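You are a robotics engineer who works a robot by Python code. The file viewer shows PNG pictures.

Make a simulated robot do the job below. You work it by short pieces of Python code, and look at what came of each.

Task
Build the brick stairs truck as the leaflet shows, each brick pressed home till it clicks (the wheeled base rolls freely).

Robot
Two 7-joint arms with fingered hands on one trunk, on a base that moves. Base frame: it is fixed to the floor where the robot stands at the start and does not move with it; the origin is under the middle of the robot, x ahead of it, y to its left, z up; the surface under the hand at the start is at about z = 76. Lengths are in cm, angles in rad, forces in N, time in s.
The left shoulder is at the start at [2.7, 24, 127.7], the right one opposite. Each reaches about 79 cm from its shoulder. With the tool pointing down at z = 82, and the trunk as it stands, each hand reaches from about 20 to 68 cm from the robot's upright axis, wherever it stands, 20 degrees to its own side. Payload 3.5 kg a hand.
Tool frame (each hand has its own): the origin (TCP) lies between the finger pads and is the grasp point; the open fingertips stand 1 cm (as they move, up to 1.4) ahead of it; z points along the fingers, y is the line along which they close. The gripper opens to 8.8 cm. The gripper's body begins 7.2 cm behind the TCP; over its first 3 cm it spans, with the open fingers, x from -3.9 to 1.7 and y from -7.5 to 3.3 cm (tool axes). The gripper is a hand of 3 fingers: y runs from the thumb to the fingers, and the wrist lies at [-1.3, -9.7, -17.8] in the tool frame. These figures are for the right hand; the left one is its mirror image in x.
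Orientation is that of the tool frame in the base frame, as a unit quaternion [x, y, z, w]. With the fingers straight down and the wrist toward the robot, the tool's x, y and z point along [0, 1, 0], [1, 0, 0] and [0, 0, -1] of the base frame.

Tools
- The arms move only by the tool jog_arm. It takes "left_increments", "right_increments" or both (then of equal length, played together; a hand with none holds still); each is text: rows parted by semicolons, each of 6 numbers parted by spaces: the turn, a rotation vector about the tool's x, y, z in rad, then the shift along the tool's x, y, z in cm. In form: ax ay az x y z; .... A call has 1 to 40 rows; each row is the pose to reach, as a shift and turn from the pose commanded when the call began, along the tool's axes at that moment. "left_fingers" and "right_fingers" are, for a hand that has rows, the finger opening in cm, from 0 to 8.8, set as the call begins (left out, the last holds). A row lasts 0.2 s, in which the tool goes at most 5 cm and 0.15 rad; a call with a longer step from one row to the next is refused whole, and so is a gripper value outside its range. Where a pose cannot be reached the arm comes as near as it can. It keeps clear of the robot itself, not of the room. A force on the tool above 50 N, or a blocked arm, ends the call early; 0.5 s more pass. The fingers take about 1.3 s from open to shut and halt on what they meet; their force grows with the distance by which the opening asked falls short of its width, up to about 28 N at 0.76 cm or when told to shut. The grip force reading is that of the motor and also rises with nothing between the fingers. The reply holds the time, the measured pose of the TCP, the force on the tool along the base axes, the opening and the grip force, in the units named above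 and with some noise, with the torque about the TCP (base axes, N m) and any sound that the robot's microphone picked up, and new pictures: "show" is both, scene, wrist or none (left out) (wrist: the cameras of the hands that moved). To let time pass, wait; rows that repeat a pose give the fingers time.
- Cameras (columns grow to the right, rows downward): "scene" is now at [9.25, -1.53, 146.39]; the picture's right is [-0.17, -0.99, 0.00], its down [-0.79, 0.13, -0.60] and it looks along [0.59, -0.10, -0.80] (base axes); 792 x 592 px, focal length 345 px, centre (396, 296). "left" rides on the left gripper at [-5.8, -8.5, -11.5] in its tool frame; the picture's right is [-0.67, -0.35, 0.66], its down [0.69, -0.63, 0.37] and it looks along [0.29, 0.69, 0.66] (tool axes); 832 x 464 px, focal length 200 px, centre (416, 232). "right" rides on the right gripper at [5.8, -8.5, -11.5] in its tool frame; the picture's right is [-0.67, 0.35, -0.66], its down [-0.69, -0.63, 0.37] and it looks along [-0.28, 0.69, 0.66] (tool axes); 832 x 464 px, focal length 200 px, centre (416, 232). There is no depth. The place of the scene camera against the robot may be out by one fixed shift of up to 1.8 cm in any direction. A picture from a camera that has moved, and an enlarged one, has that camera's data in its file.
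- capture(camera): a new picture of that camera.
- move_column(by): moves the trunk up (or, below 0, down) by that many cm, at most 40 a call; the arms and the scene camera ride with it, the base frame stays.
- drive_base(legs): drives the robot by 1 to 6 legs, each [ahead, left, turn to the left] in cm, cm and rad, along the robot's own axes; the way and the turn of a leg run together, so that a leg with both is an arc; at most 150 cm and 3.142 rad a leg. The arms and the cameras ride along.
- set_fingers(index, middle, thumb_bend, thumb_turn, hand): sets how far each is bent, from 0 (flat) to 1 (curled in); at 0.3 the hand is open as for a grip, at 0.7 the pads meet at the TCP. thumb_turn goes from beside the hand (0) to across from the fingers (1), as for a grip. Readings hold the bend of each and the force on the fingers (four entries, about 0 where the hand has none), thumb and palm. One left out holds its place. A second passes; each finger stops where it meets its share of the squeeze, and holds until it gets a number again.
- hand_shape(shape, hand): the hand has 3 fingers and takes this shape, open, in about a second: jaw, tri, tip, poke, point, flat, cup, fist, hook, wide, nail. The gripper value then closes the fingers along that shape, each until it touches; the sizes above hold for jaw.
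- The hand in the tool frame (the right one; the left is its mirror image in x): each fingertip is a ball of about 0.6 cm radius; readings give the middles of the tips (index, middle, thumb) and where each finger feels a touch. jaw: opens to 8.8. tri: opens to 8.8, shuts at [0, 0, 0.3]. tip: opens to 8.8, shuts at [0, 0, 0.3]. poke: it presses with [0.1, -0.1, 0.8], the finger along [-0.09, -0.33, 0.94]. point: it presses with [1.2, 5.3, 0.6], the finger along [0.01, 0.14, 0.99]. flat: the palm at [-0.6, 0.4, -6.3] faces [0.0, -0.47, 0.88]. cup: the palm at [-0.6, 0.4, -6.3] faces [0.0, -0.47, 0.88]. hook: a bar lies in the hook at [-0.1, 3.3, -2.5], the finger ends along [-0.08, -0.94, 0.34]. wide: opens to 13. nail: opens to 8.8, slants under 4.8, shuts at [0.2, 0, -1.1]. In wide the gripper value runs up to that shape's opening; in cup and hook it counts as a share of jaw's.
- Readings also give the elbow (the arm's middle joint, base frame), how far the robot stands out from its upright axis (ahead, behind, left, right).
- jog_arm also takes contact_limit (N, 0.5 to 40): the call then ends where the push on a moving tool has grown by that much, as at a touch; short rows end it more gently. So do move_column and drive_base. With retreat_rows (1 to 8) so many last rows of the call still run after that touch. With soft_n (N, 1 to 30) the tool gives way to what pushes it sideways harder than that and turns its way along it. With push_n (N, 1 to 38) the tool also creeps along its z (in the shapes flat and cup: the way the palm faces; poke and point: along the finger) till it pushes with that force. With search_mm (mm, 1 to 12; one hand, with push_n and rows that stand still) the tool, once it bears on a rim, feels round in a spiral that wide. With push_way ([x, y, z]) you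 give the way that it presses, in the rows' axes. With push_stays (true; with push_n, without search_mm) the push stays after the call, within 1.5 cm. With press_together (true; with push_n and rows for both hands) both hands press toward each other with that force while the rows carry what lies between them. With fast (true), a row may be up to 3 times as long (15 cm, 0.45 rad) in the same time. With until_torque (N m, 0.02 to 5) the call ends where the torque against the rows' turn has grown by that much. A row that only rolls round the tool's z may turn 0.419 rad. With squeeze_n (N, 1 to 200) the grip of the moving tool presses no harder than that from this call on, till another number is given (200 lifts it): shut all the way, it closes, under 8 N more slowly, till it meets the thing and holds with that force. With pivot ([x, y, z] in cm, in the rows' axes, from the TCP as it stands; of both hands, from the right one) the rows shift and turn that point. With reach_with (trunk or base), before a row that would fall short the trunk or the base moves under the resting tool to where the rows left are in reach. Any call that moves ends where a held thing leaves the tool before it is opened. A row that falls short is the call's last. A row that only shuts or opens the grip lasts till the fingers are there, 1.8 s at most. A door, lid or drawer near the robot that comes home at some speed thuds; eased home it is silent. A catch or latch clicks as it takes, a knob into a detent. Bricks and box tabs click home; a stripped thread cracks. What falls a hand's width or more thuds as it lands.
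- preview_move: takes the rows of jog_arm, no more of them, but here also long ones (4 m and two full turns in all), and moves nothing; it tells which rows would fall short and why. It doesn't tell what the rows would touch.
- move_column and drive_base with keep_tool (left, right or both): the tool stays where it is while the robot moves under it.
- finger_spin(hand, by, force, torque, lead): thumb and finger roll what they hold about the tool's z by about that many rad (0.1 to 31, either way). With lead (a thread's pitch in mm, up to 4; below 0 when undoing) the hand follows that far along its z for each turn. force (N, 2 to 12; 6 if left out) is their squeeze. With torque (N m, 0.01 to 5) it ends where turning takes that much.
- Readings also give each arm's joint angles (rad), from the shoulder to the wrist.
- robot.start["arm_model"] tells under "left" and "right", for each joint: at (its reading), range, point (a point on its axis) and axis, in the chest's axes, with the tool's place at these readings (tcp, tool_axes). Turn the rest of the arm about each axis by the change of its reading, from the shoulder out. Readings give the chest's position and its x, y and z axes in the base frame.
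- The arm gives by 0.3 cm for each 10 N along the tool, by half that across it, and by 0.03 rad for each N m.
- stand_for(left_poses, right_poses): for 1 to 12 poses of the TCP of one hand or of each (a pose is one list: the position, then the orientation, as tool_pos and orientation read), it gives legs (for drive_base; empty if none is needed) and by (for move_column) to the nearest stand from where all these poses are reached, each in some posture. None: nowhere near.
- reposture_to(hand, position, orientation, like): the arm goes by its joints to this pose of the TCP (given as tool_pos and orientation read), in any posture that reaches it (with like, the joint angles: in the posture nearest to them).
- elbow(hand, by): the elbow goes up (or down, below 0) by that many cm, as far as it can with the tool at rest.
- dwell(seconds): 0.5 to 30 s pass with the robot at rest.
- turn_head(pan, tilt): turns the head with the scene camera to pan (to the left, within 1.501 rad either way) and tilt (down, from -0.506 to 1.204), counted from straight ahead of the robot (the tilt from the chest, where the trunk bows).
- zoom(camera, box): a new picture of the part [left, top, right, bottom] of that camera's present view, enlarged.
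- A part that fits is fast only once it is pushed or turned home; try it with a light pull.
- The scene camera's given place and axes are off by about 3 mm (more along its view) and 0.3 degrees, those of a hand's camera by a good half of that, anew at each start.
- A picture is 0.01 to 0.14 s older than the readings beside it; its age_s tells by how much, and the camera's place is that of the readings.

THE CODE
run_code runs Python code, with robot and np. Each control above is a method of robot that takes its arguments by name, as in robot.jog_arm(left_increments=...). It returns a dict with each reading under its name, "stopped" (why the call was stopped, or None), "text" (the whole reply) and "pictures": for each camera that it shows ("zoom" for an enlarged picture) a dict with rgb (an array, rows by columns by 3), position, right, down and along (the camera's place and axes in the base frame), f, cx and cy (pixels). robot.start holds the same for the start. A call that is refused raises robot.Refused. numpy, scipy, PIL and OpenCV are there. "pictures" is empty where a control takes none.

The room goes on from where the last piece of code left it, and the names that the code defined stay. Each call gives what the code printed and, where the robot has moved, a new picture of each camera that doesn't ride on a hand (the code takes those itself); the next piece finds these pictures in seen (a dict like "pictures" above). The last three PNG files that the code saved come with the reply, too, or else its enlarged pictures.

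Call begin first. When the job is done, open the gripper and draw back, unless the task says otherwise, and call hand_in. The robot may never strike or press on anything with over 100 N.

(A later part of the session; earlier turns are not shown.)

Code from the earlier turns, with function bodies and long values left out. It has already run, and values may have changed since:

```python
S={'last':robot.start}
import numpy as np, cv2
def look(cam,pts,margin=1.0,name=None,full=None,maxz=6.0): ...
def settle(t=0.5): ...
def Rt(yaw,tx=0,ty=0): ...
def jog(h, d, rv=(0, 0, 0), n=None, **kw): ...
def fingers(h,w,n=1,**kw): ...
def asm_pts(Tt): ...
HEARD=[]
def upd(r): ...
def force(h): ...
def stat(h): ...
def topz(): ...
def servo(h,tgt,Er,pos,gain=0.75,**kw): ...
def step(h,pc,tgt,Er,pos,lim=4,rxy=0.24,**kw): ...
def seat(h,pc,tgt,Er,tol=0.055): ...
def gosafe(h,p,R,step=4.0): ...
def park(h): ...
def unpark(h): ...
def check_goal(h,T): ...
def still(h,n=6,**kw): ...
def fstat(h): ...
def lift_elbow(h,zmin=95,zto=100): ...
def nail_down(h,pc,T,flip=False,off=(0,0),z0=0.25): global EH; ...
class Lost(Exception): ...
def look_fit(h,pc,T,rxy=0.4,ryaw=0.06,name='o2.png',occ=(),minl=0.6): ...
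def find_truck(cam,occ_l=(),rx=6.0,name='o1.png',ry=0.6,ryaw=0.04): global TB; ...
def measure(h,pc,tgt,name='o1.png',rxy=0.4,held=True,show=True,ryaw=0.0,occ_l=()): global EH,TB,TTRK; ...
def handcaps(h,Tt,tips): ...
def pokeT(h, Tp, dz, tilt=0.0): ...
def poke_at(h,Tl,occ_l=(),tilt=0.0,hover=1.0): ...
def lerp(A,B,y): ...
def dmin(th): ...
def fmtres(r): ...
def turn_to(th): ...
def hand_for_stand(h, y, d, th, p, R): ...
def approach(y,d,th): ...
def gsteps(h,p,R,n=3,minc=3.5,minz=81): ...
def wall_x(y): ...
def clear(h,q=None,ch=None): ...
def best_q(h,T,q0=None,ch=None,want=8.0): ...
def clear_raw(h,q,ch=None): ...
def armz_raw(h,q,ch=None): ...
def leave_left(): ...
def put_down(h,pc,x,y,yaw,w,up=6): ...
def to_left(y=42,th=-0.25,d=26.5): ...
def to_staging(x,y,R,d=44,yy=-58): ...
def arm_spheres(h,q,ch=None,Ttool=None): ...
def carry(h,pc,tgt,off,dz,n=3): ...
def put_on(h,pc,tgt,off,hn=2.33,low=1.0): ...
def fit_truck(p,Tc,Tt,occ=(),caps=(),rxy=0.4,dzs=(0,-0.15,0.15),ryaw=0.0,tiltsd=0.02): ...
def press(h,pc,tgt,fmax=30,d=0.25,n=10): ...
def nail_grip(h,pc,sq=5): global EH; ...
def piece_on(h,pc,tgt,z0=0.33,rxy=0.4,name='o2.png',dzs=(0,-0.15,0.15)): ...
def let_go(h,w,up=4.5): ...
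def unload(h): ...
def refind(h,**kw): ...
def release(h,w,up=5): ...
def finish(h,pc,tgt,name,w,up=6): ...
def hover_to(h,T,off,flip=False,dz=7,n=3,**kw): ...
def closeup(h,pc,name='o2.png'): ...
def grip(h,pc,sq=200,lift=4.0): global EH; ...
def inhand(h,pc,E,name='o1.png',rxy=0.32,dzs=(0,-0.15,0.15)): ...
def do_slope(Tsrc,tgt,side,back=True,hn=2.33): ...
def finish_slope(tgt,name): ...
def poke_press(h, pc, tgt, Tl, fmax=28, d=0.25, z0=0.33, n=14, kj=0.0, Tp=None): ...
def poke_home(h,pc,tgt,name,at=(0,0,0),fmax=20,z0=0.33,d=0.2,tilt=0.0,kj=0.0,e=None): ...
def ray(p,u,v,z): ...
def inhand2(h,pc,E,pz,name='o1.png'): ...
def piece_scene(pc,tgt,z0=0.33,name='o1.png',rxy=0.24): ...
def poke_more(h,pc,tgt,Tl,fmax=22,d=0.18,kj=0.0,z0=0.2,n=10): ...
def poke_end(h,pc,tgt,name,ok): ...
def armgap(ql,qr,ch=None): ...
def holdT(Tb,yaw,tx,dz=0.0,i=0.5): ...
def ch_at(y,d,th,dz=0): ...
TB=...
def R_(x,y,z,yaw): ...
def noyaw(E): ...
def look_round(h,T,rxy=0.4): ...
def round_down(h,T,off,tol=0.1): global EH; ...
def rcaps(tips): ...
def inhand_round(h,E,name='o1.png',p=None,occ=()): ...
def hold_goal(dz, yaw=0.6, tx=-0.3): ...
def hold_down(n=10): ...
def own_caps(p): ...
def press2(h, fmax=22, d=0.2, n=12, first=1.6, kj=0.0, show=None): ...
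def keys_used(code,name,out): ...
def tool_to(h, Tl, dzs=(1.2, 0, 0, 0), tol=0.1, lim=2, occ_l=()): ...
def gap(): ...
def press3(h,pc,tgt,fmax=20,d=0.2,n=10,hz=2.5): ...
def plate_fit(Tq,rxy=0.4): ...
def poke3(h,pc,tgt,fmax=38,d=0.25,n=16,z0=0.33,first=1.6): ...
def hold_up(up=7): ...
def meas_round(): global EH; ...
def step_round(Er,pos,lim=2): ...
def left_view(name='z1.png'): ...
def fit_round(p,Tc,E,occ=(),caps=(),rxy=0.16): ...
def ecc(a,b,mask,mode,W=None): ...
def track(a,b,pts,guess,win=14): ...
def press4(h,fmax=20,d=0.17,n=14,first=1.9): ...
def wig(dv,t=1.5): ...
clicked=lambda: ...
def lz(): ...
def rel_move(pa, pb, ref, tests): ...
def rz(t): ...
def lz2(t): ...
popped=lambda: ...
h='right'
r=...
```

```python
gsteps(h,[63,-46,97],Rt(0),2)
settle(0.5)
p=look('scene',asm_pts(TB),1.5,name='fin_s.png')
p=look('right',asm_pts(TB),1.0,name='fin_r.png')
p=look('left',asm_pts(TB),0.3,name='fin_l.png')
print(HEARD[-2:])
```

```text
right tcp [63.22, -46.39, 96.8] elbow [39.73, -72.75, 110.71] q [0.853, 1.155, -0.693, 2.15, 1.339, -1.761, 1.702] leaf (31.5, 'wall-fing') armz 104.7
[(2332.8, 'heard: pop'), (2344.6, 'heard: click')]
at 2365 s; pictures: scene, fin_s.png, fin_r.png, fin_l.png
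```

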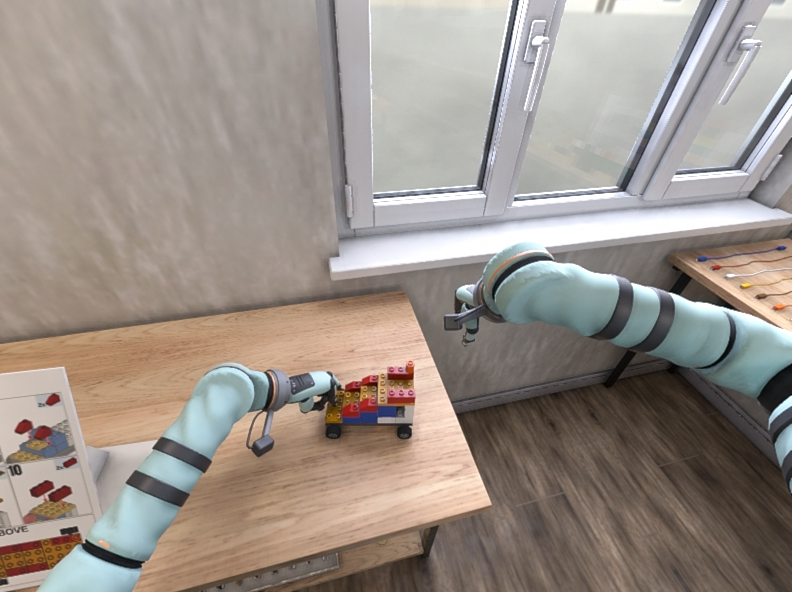

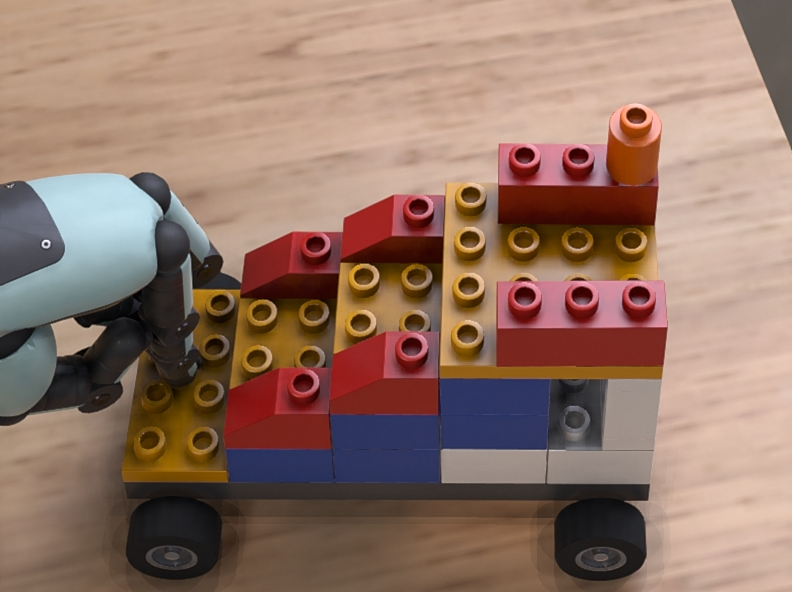

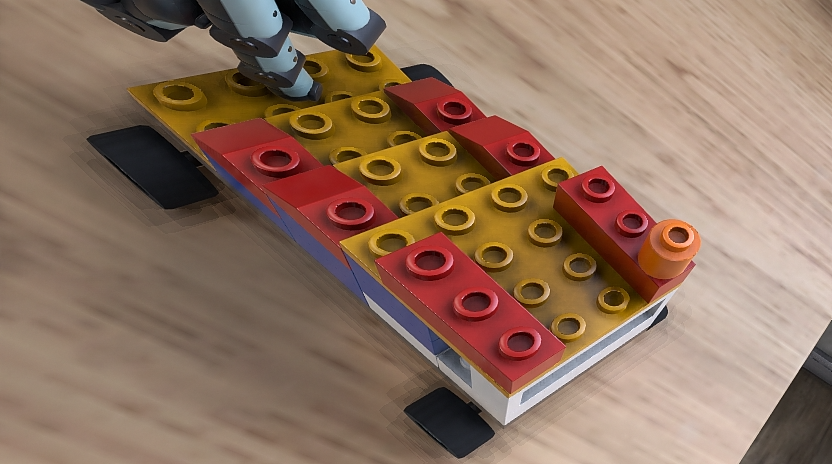

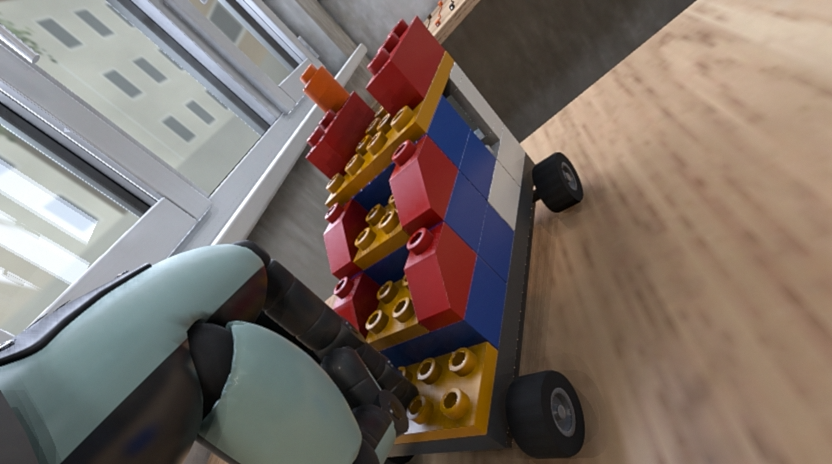

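```python
hold_up(11)
settle(2.0)
p=look('scene',asm_pts(TB),2.5,name='fin_s.png')
print(HEARD[-2:]); print(S['last']['text'])
```

```text
[-0.44  0.14  8.13]
left tcp [63.18, -23.81, 91.93] elbow [34.75, 4.12, 95.88] q [0.752, 0.311, -0.438, 1.637, 1.426, -1.384, -0.072] leaf (7.2, 'fore') armz 89.7
[(2332.8, 'heard: pop'), (2344.6, 'heard: click')]
time: 2373.1
left_tool_pos: [63.2, -23.86, 91.88]
left_orientation: [0.962, 0.229, 0.03, 0.145]
left_ft_force: [-0.2, -0.6, -0.1]
left_mean force: [0.0, 0.09, -0.08]
left_moment: [-0.03, 0.0, -0.02]
left_width: 0.0
left_gripper_force: 0.0
left_shape: poke
left_bend: [0.71, 0.93, 1.0, 1.0]
left_finger forces: [0.1, 0.1, 0.0, 0.0, 0.0, 0.0]
left_fingertips: [[-0.17, 0.13, 0.36], [0.81, -0.34, -4.08], [-0.49, -0.23, -3.41]]
left_joint angles: [0.752, 0.311, -0.44, 1.635, 1.426, -1.382, -0.073]
left_elbow: [34.75, 4.12, 95.88]
right_tool_pos: [63.26, -46.41, 96.76]
right_orientation: [0.707, 0.707, 0.002, -0.004]
right_ft_force: [0.1, -0.9, 0.5]
right_mean force: [0.02, 0.13, 0.17]
right_moment: [-0.02, 0.01, -0.01]
right_width: 2.38
right_gripper_force: 0.0
right_shape: tip
right_bend: [0.6, 0.93, 0.59, 1.0]
right_finger forces: [0.0, 0.1, 0.0, 0.0, 0.0, 0.1]
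right_fingertips: [[0.07, 1.71, 0.23], [-0.81, -0.32, -4.01], [0.02, -1.78, 0.19]]
right_joint angles: [0.853, 1.159, -0.693, 2.155, 1.34, -1.763, 1.707]
right_elbow: [40.16, -72.73, 110.57]
trunk travel left (down, up): [-25.3, 20.1]
robot x, y, heading: [12.41, -27.43, 0.104]
stands out: [53.6, 26.1, 35.9, 55.2]
chest position: [13.1, -27.22, 117.57]
chest axes: [[0.9882, 0.1047, -0.1115], [-0.1053, 0.9944, 0.0008], [0.111, 0.0109, 0.9938]]
head pan, tilt: [-0.251, 0.6]
stops so far: 1
at 2373 s; pictures: scene, fin_s.png
```

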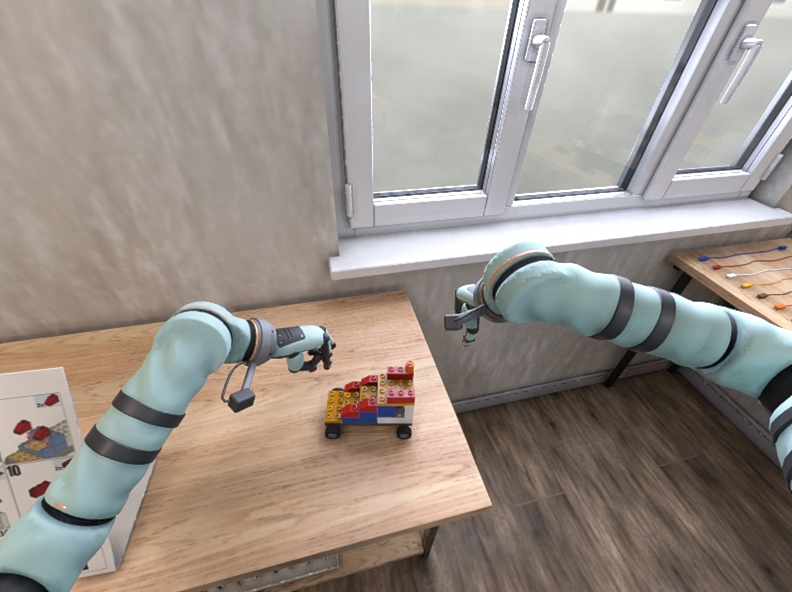

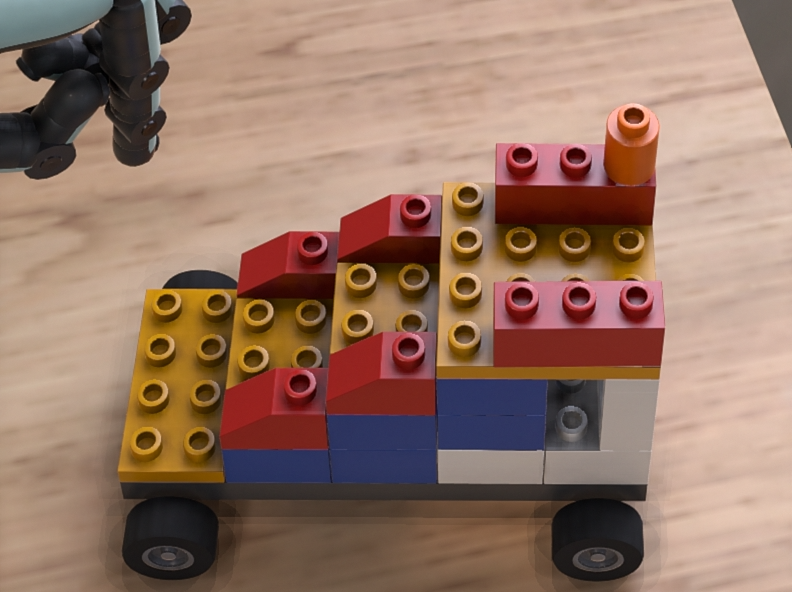

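```python
r=upd(robot.drive_base(legs=[[-30,0,0]],contact_limit=6)); print(r['stopped'], r['robot x, y, heading'])
stat('left'); stat('right')
```

```text
None [-17.58, -30.65, 0.115]
left tcp [33.14, -26.66, 91.82] elbow [4.51, 1.14, 95.57] q [0.752, 0.309, -0.44, 1.634, 1.426, -1.382, -0.073] leaf (28.4, 'fore') armz 200.0
right tcp [33.3, -49.25, 96.64] elbow [10.11, -75.59, 110.46] q [0.853, 1.157, -0.693, 2.154, 1.34, -1.763, 1.705] leaf (56.4, 'fing') armz 200.0
at 2380 s; pictures: scene
```

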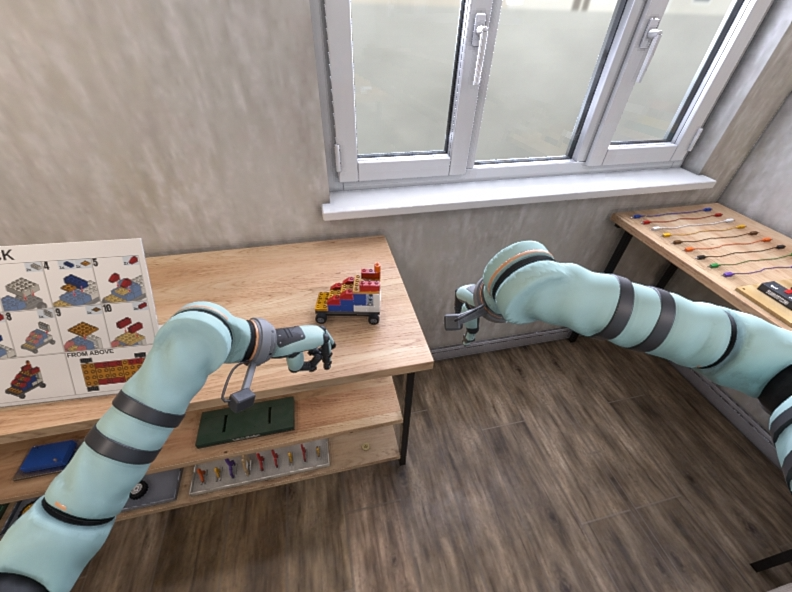

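```python
for hh in ['left','right']:
    upd(robot.hand_shape(shape='jaw',hand=hh)); fingers(hh,8.5,squeeze_n=200)
r=upd(robot.turn_head(pan=0.3,tilt=0.55))
settle(1.0)
print(S['last']['left_width'],S['last']['right_width'],HEARD[-2:])
```

```text
7.84 8.04 [(2332.8, 'heard: pop'), (2344.6, 'heard: click')]
at 2386 s; pictures: scene
```

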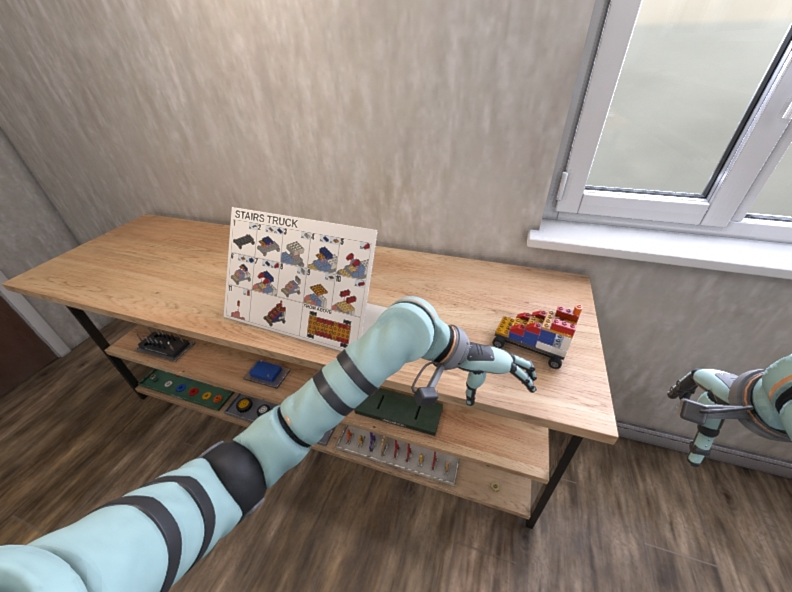

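```python
from PIL import Image
settle(3.0)
a=robot.zoom(camera='scene',box=[220,255,372,368])['pictures']['zoom']['rgb']; Image.fromarray(np.asarray(a,np.uint8)).save('z_leaf.png')
a=robot.zoom(camera='scene',box=[470,285,602,384])['pictures']['zoom']['rgb']; Image.fromarray(np.asarray(a,np.uint8)).save('z_truck.png')
a=robot.zoom(camera='scene',box=[205,200,405,350])['pictures']['zoom']['rgb']; Image.fromarray(np.asarray(a,np.uint8)).save('z_leaf2.png')
print(HEARD[-2:])
```

```text
[(2332.8, 'heard: pop'), (2344.6, 'heard: click')]
at 2393 s; pictures: scene, z_leaf.png, z_truck.png, z_leaf2.png
```

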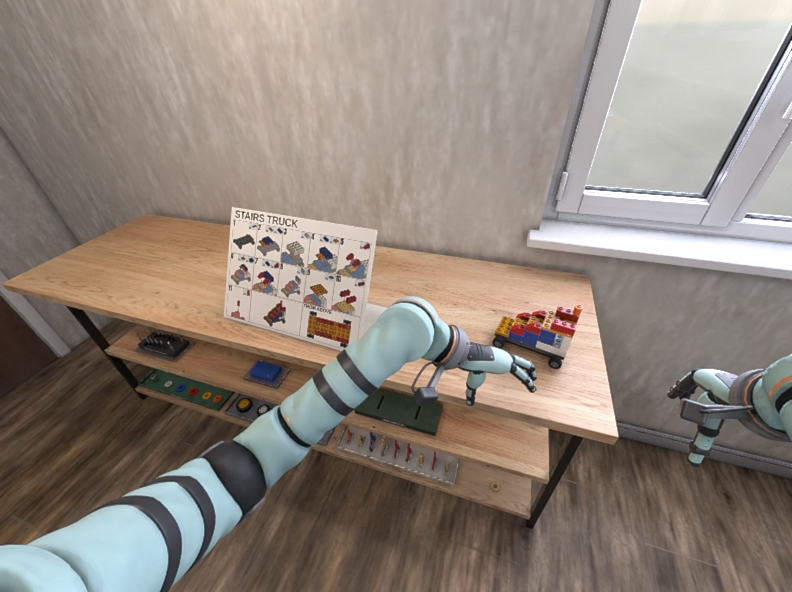

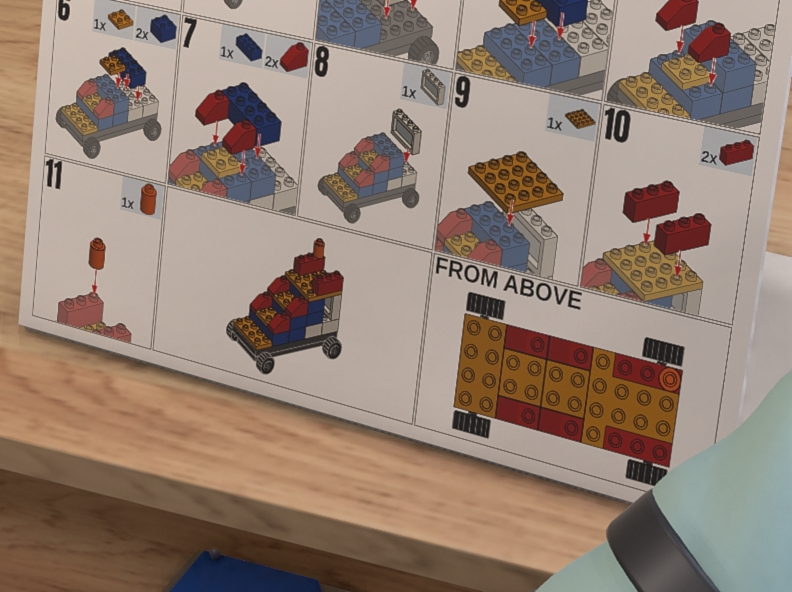

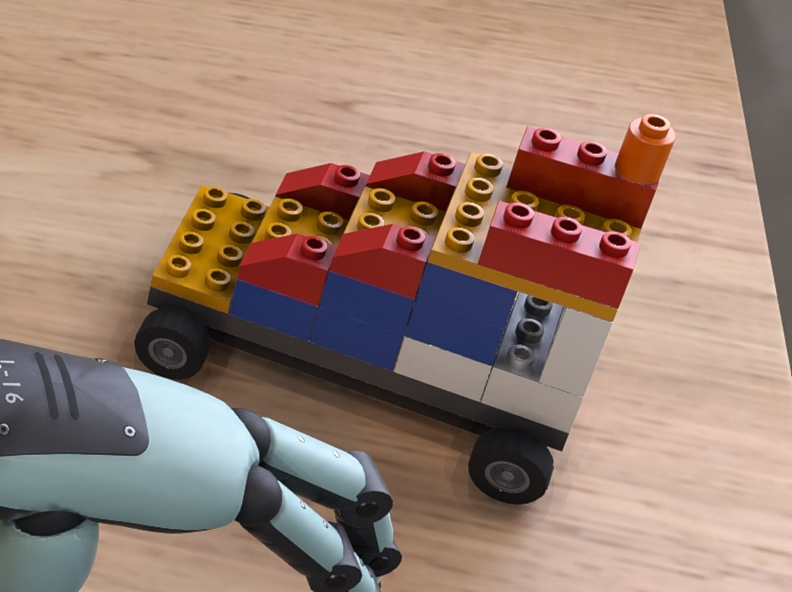

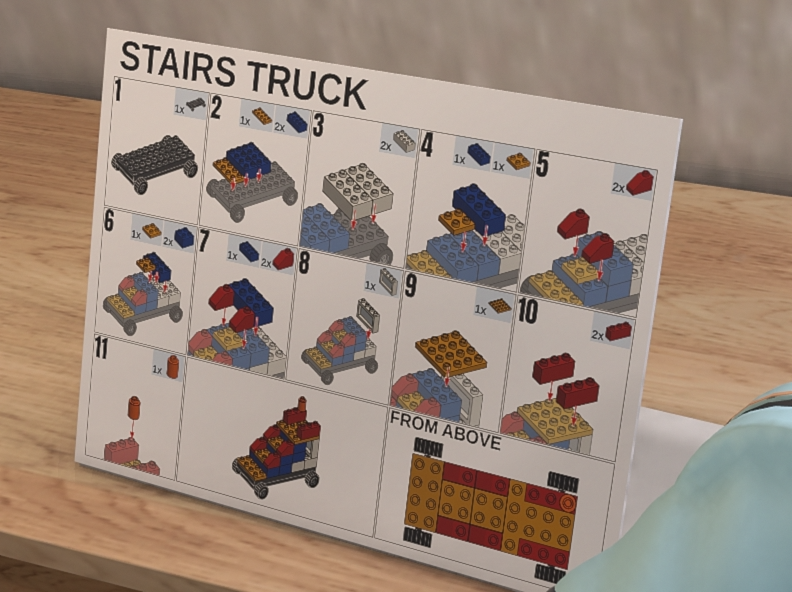

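Request:
hand_in()

```text
Handed in.
```

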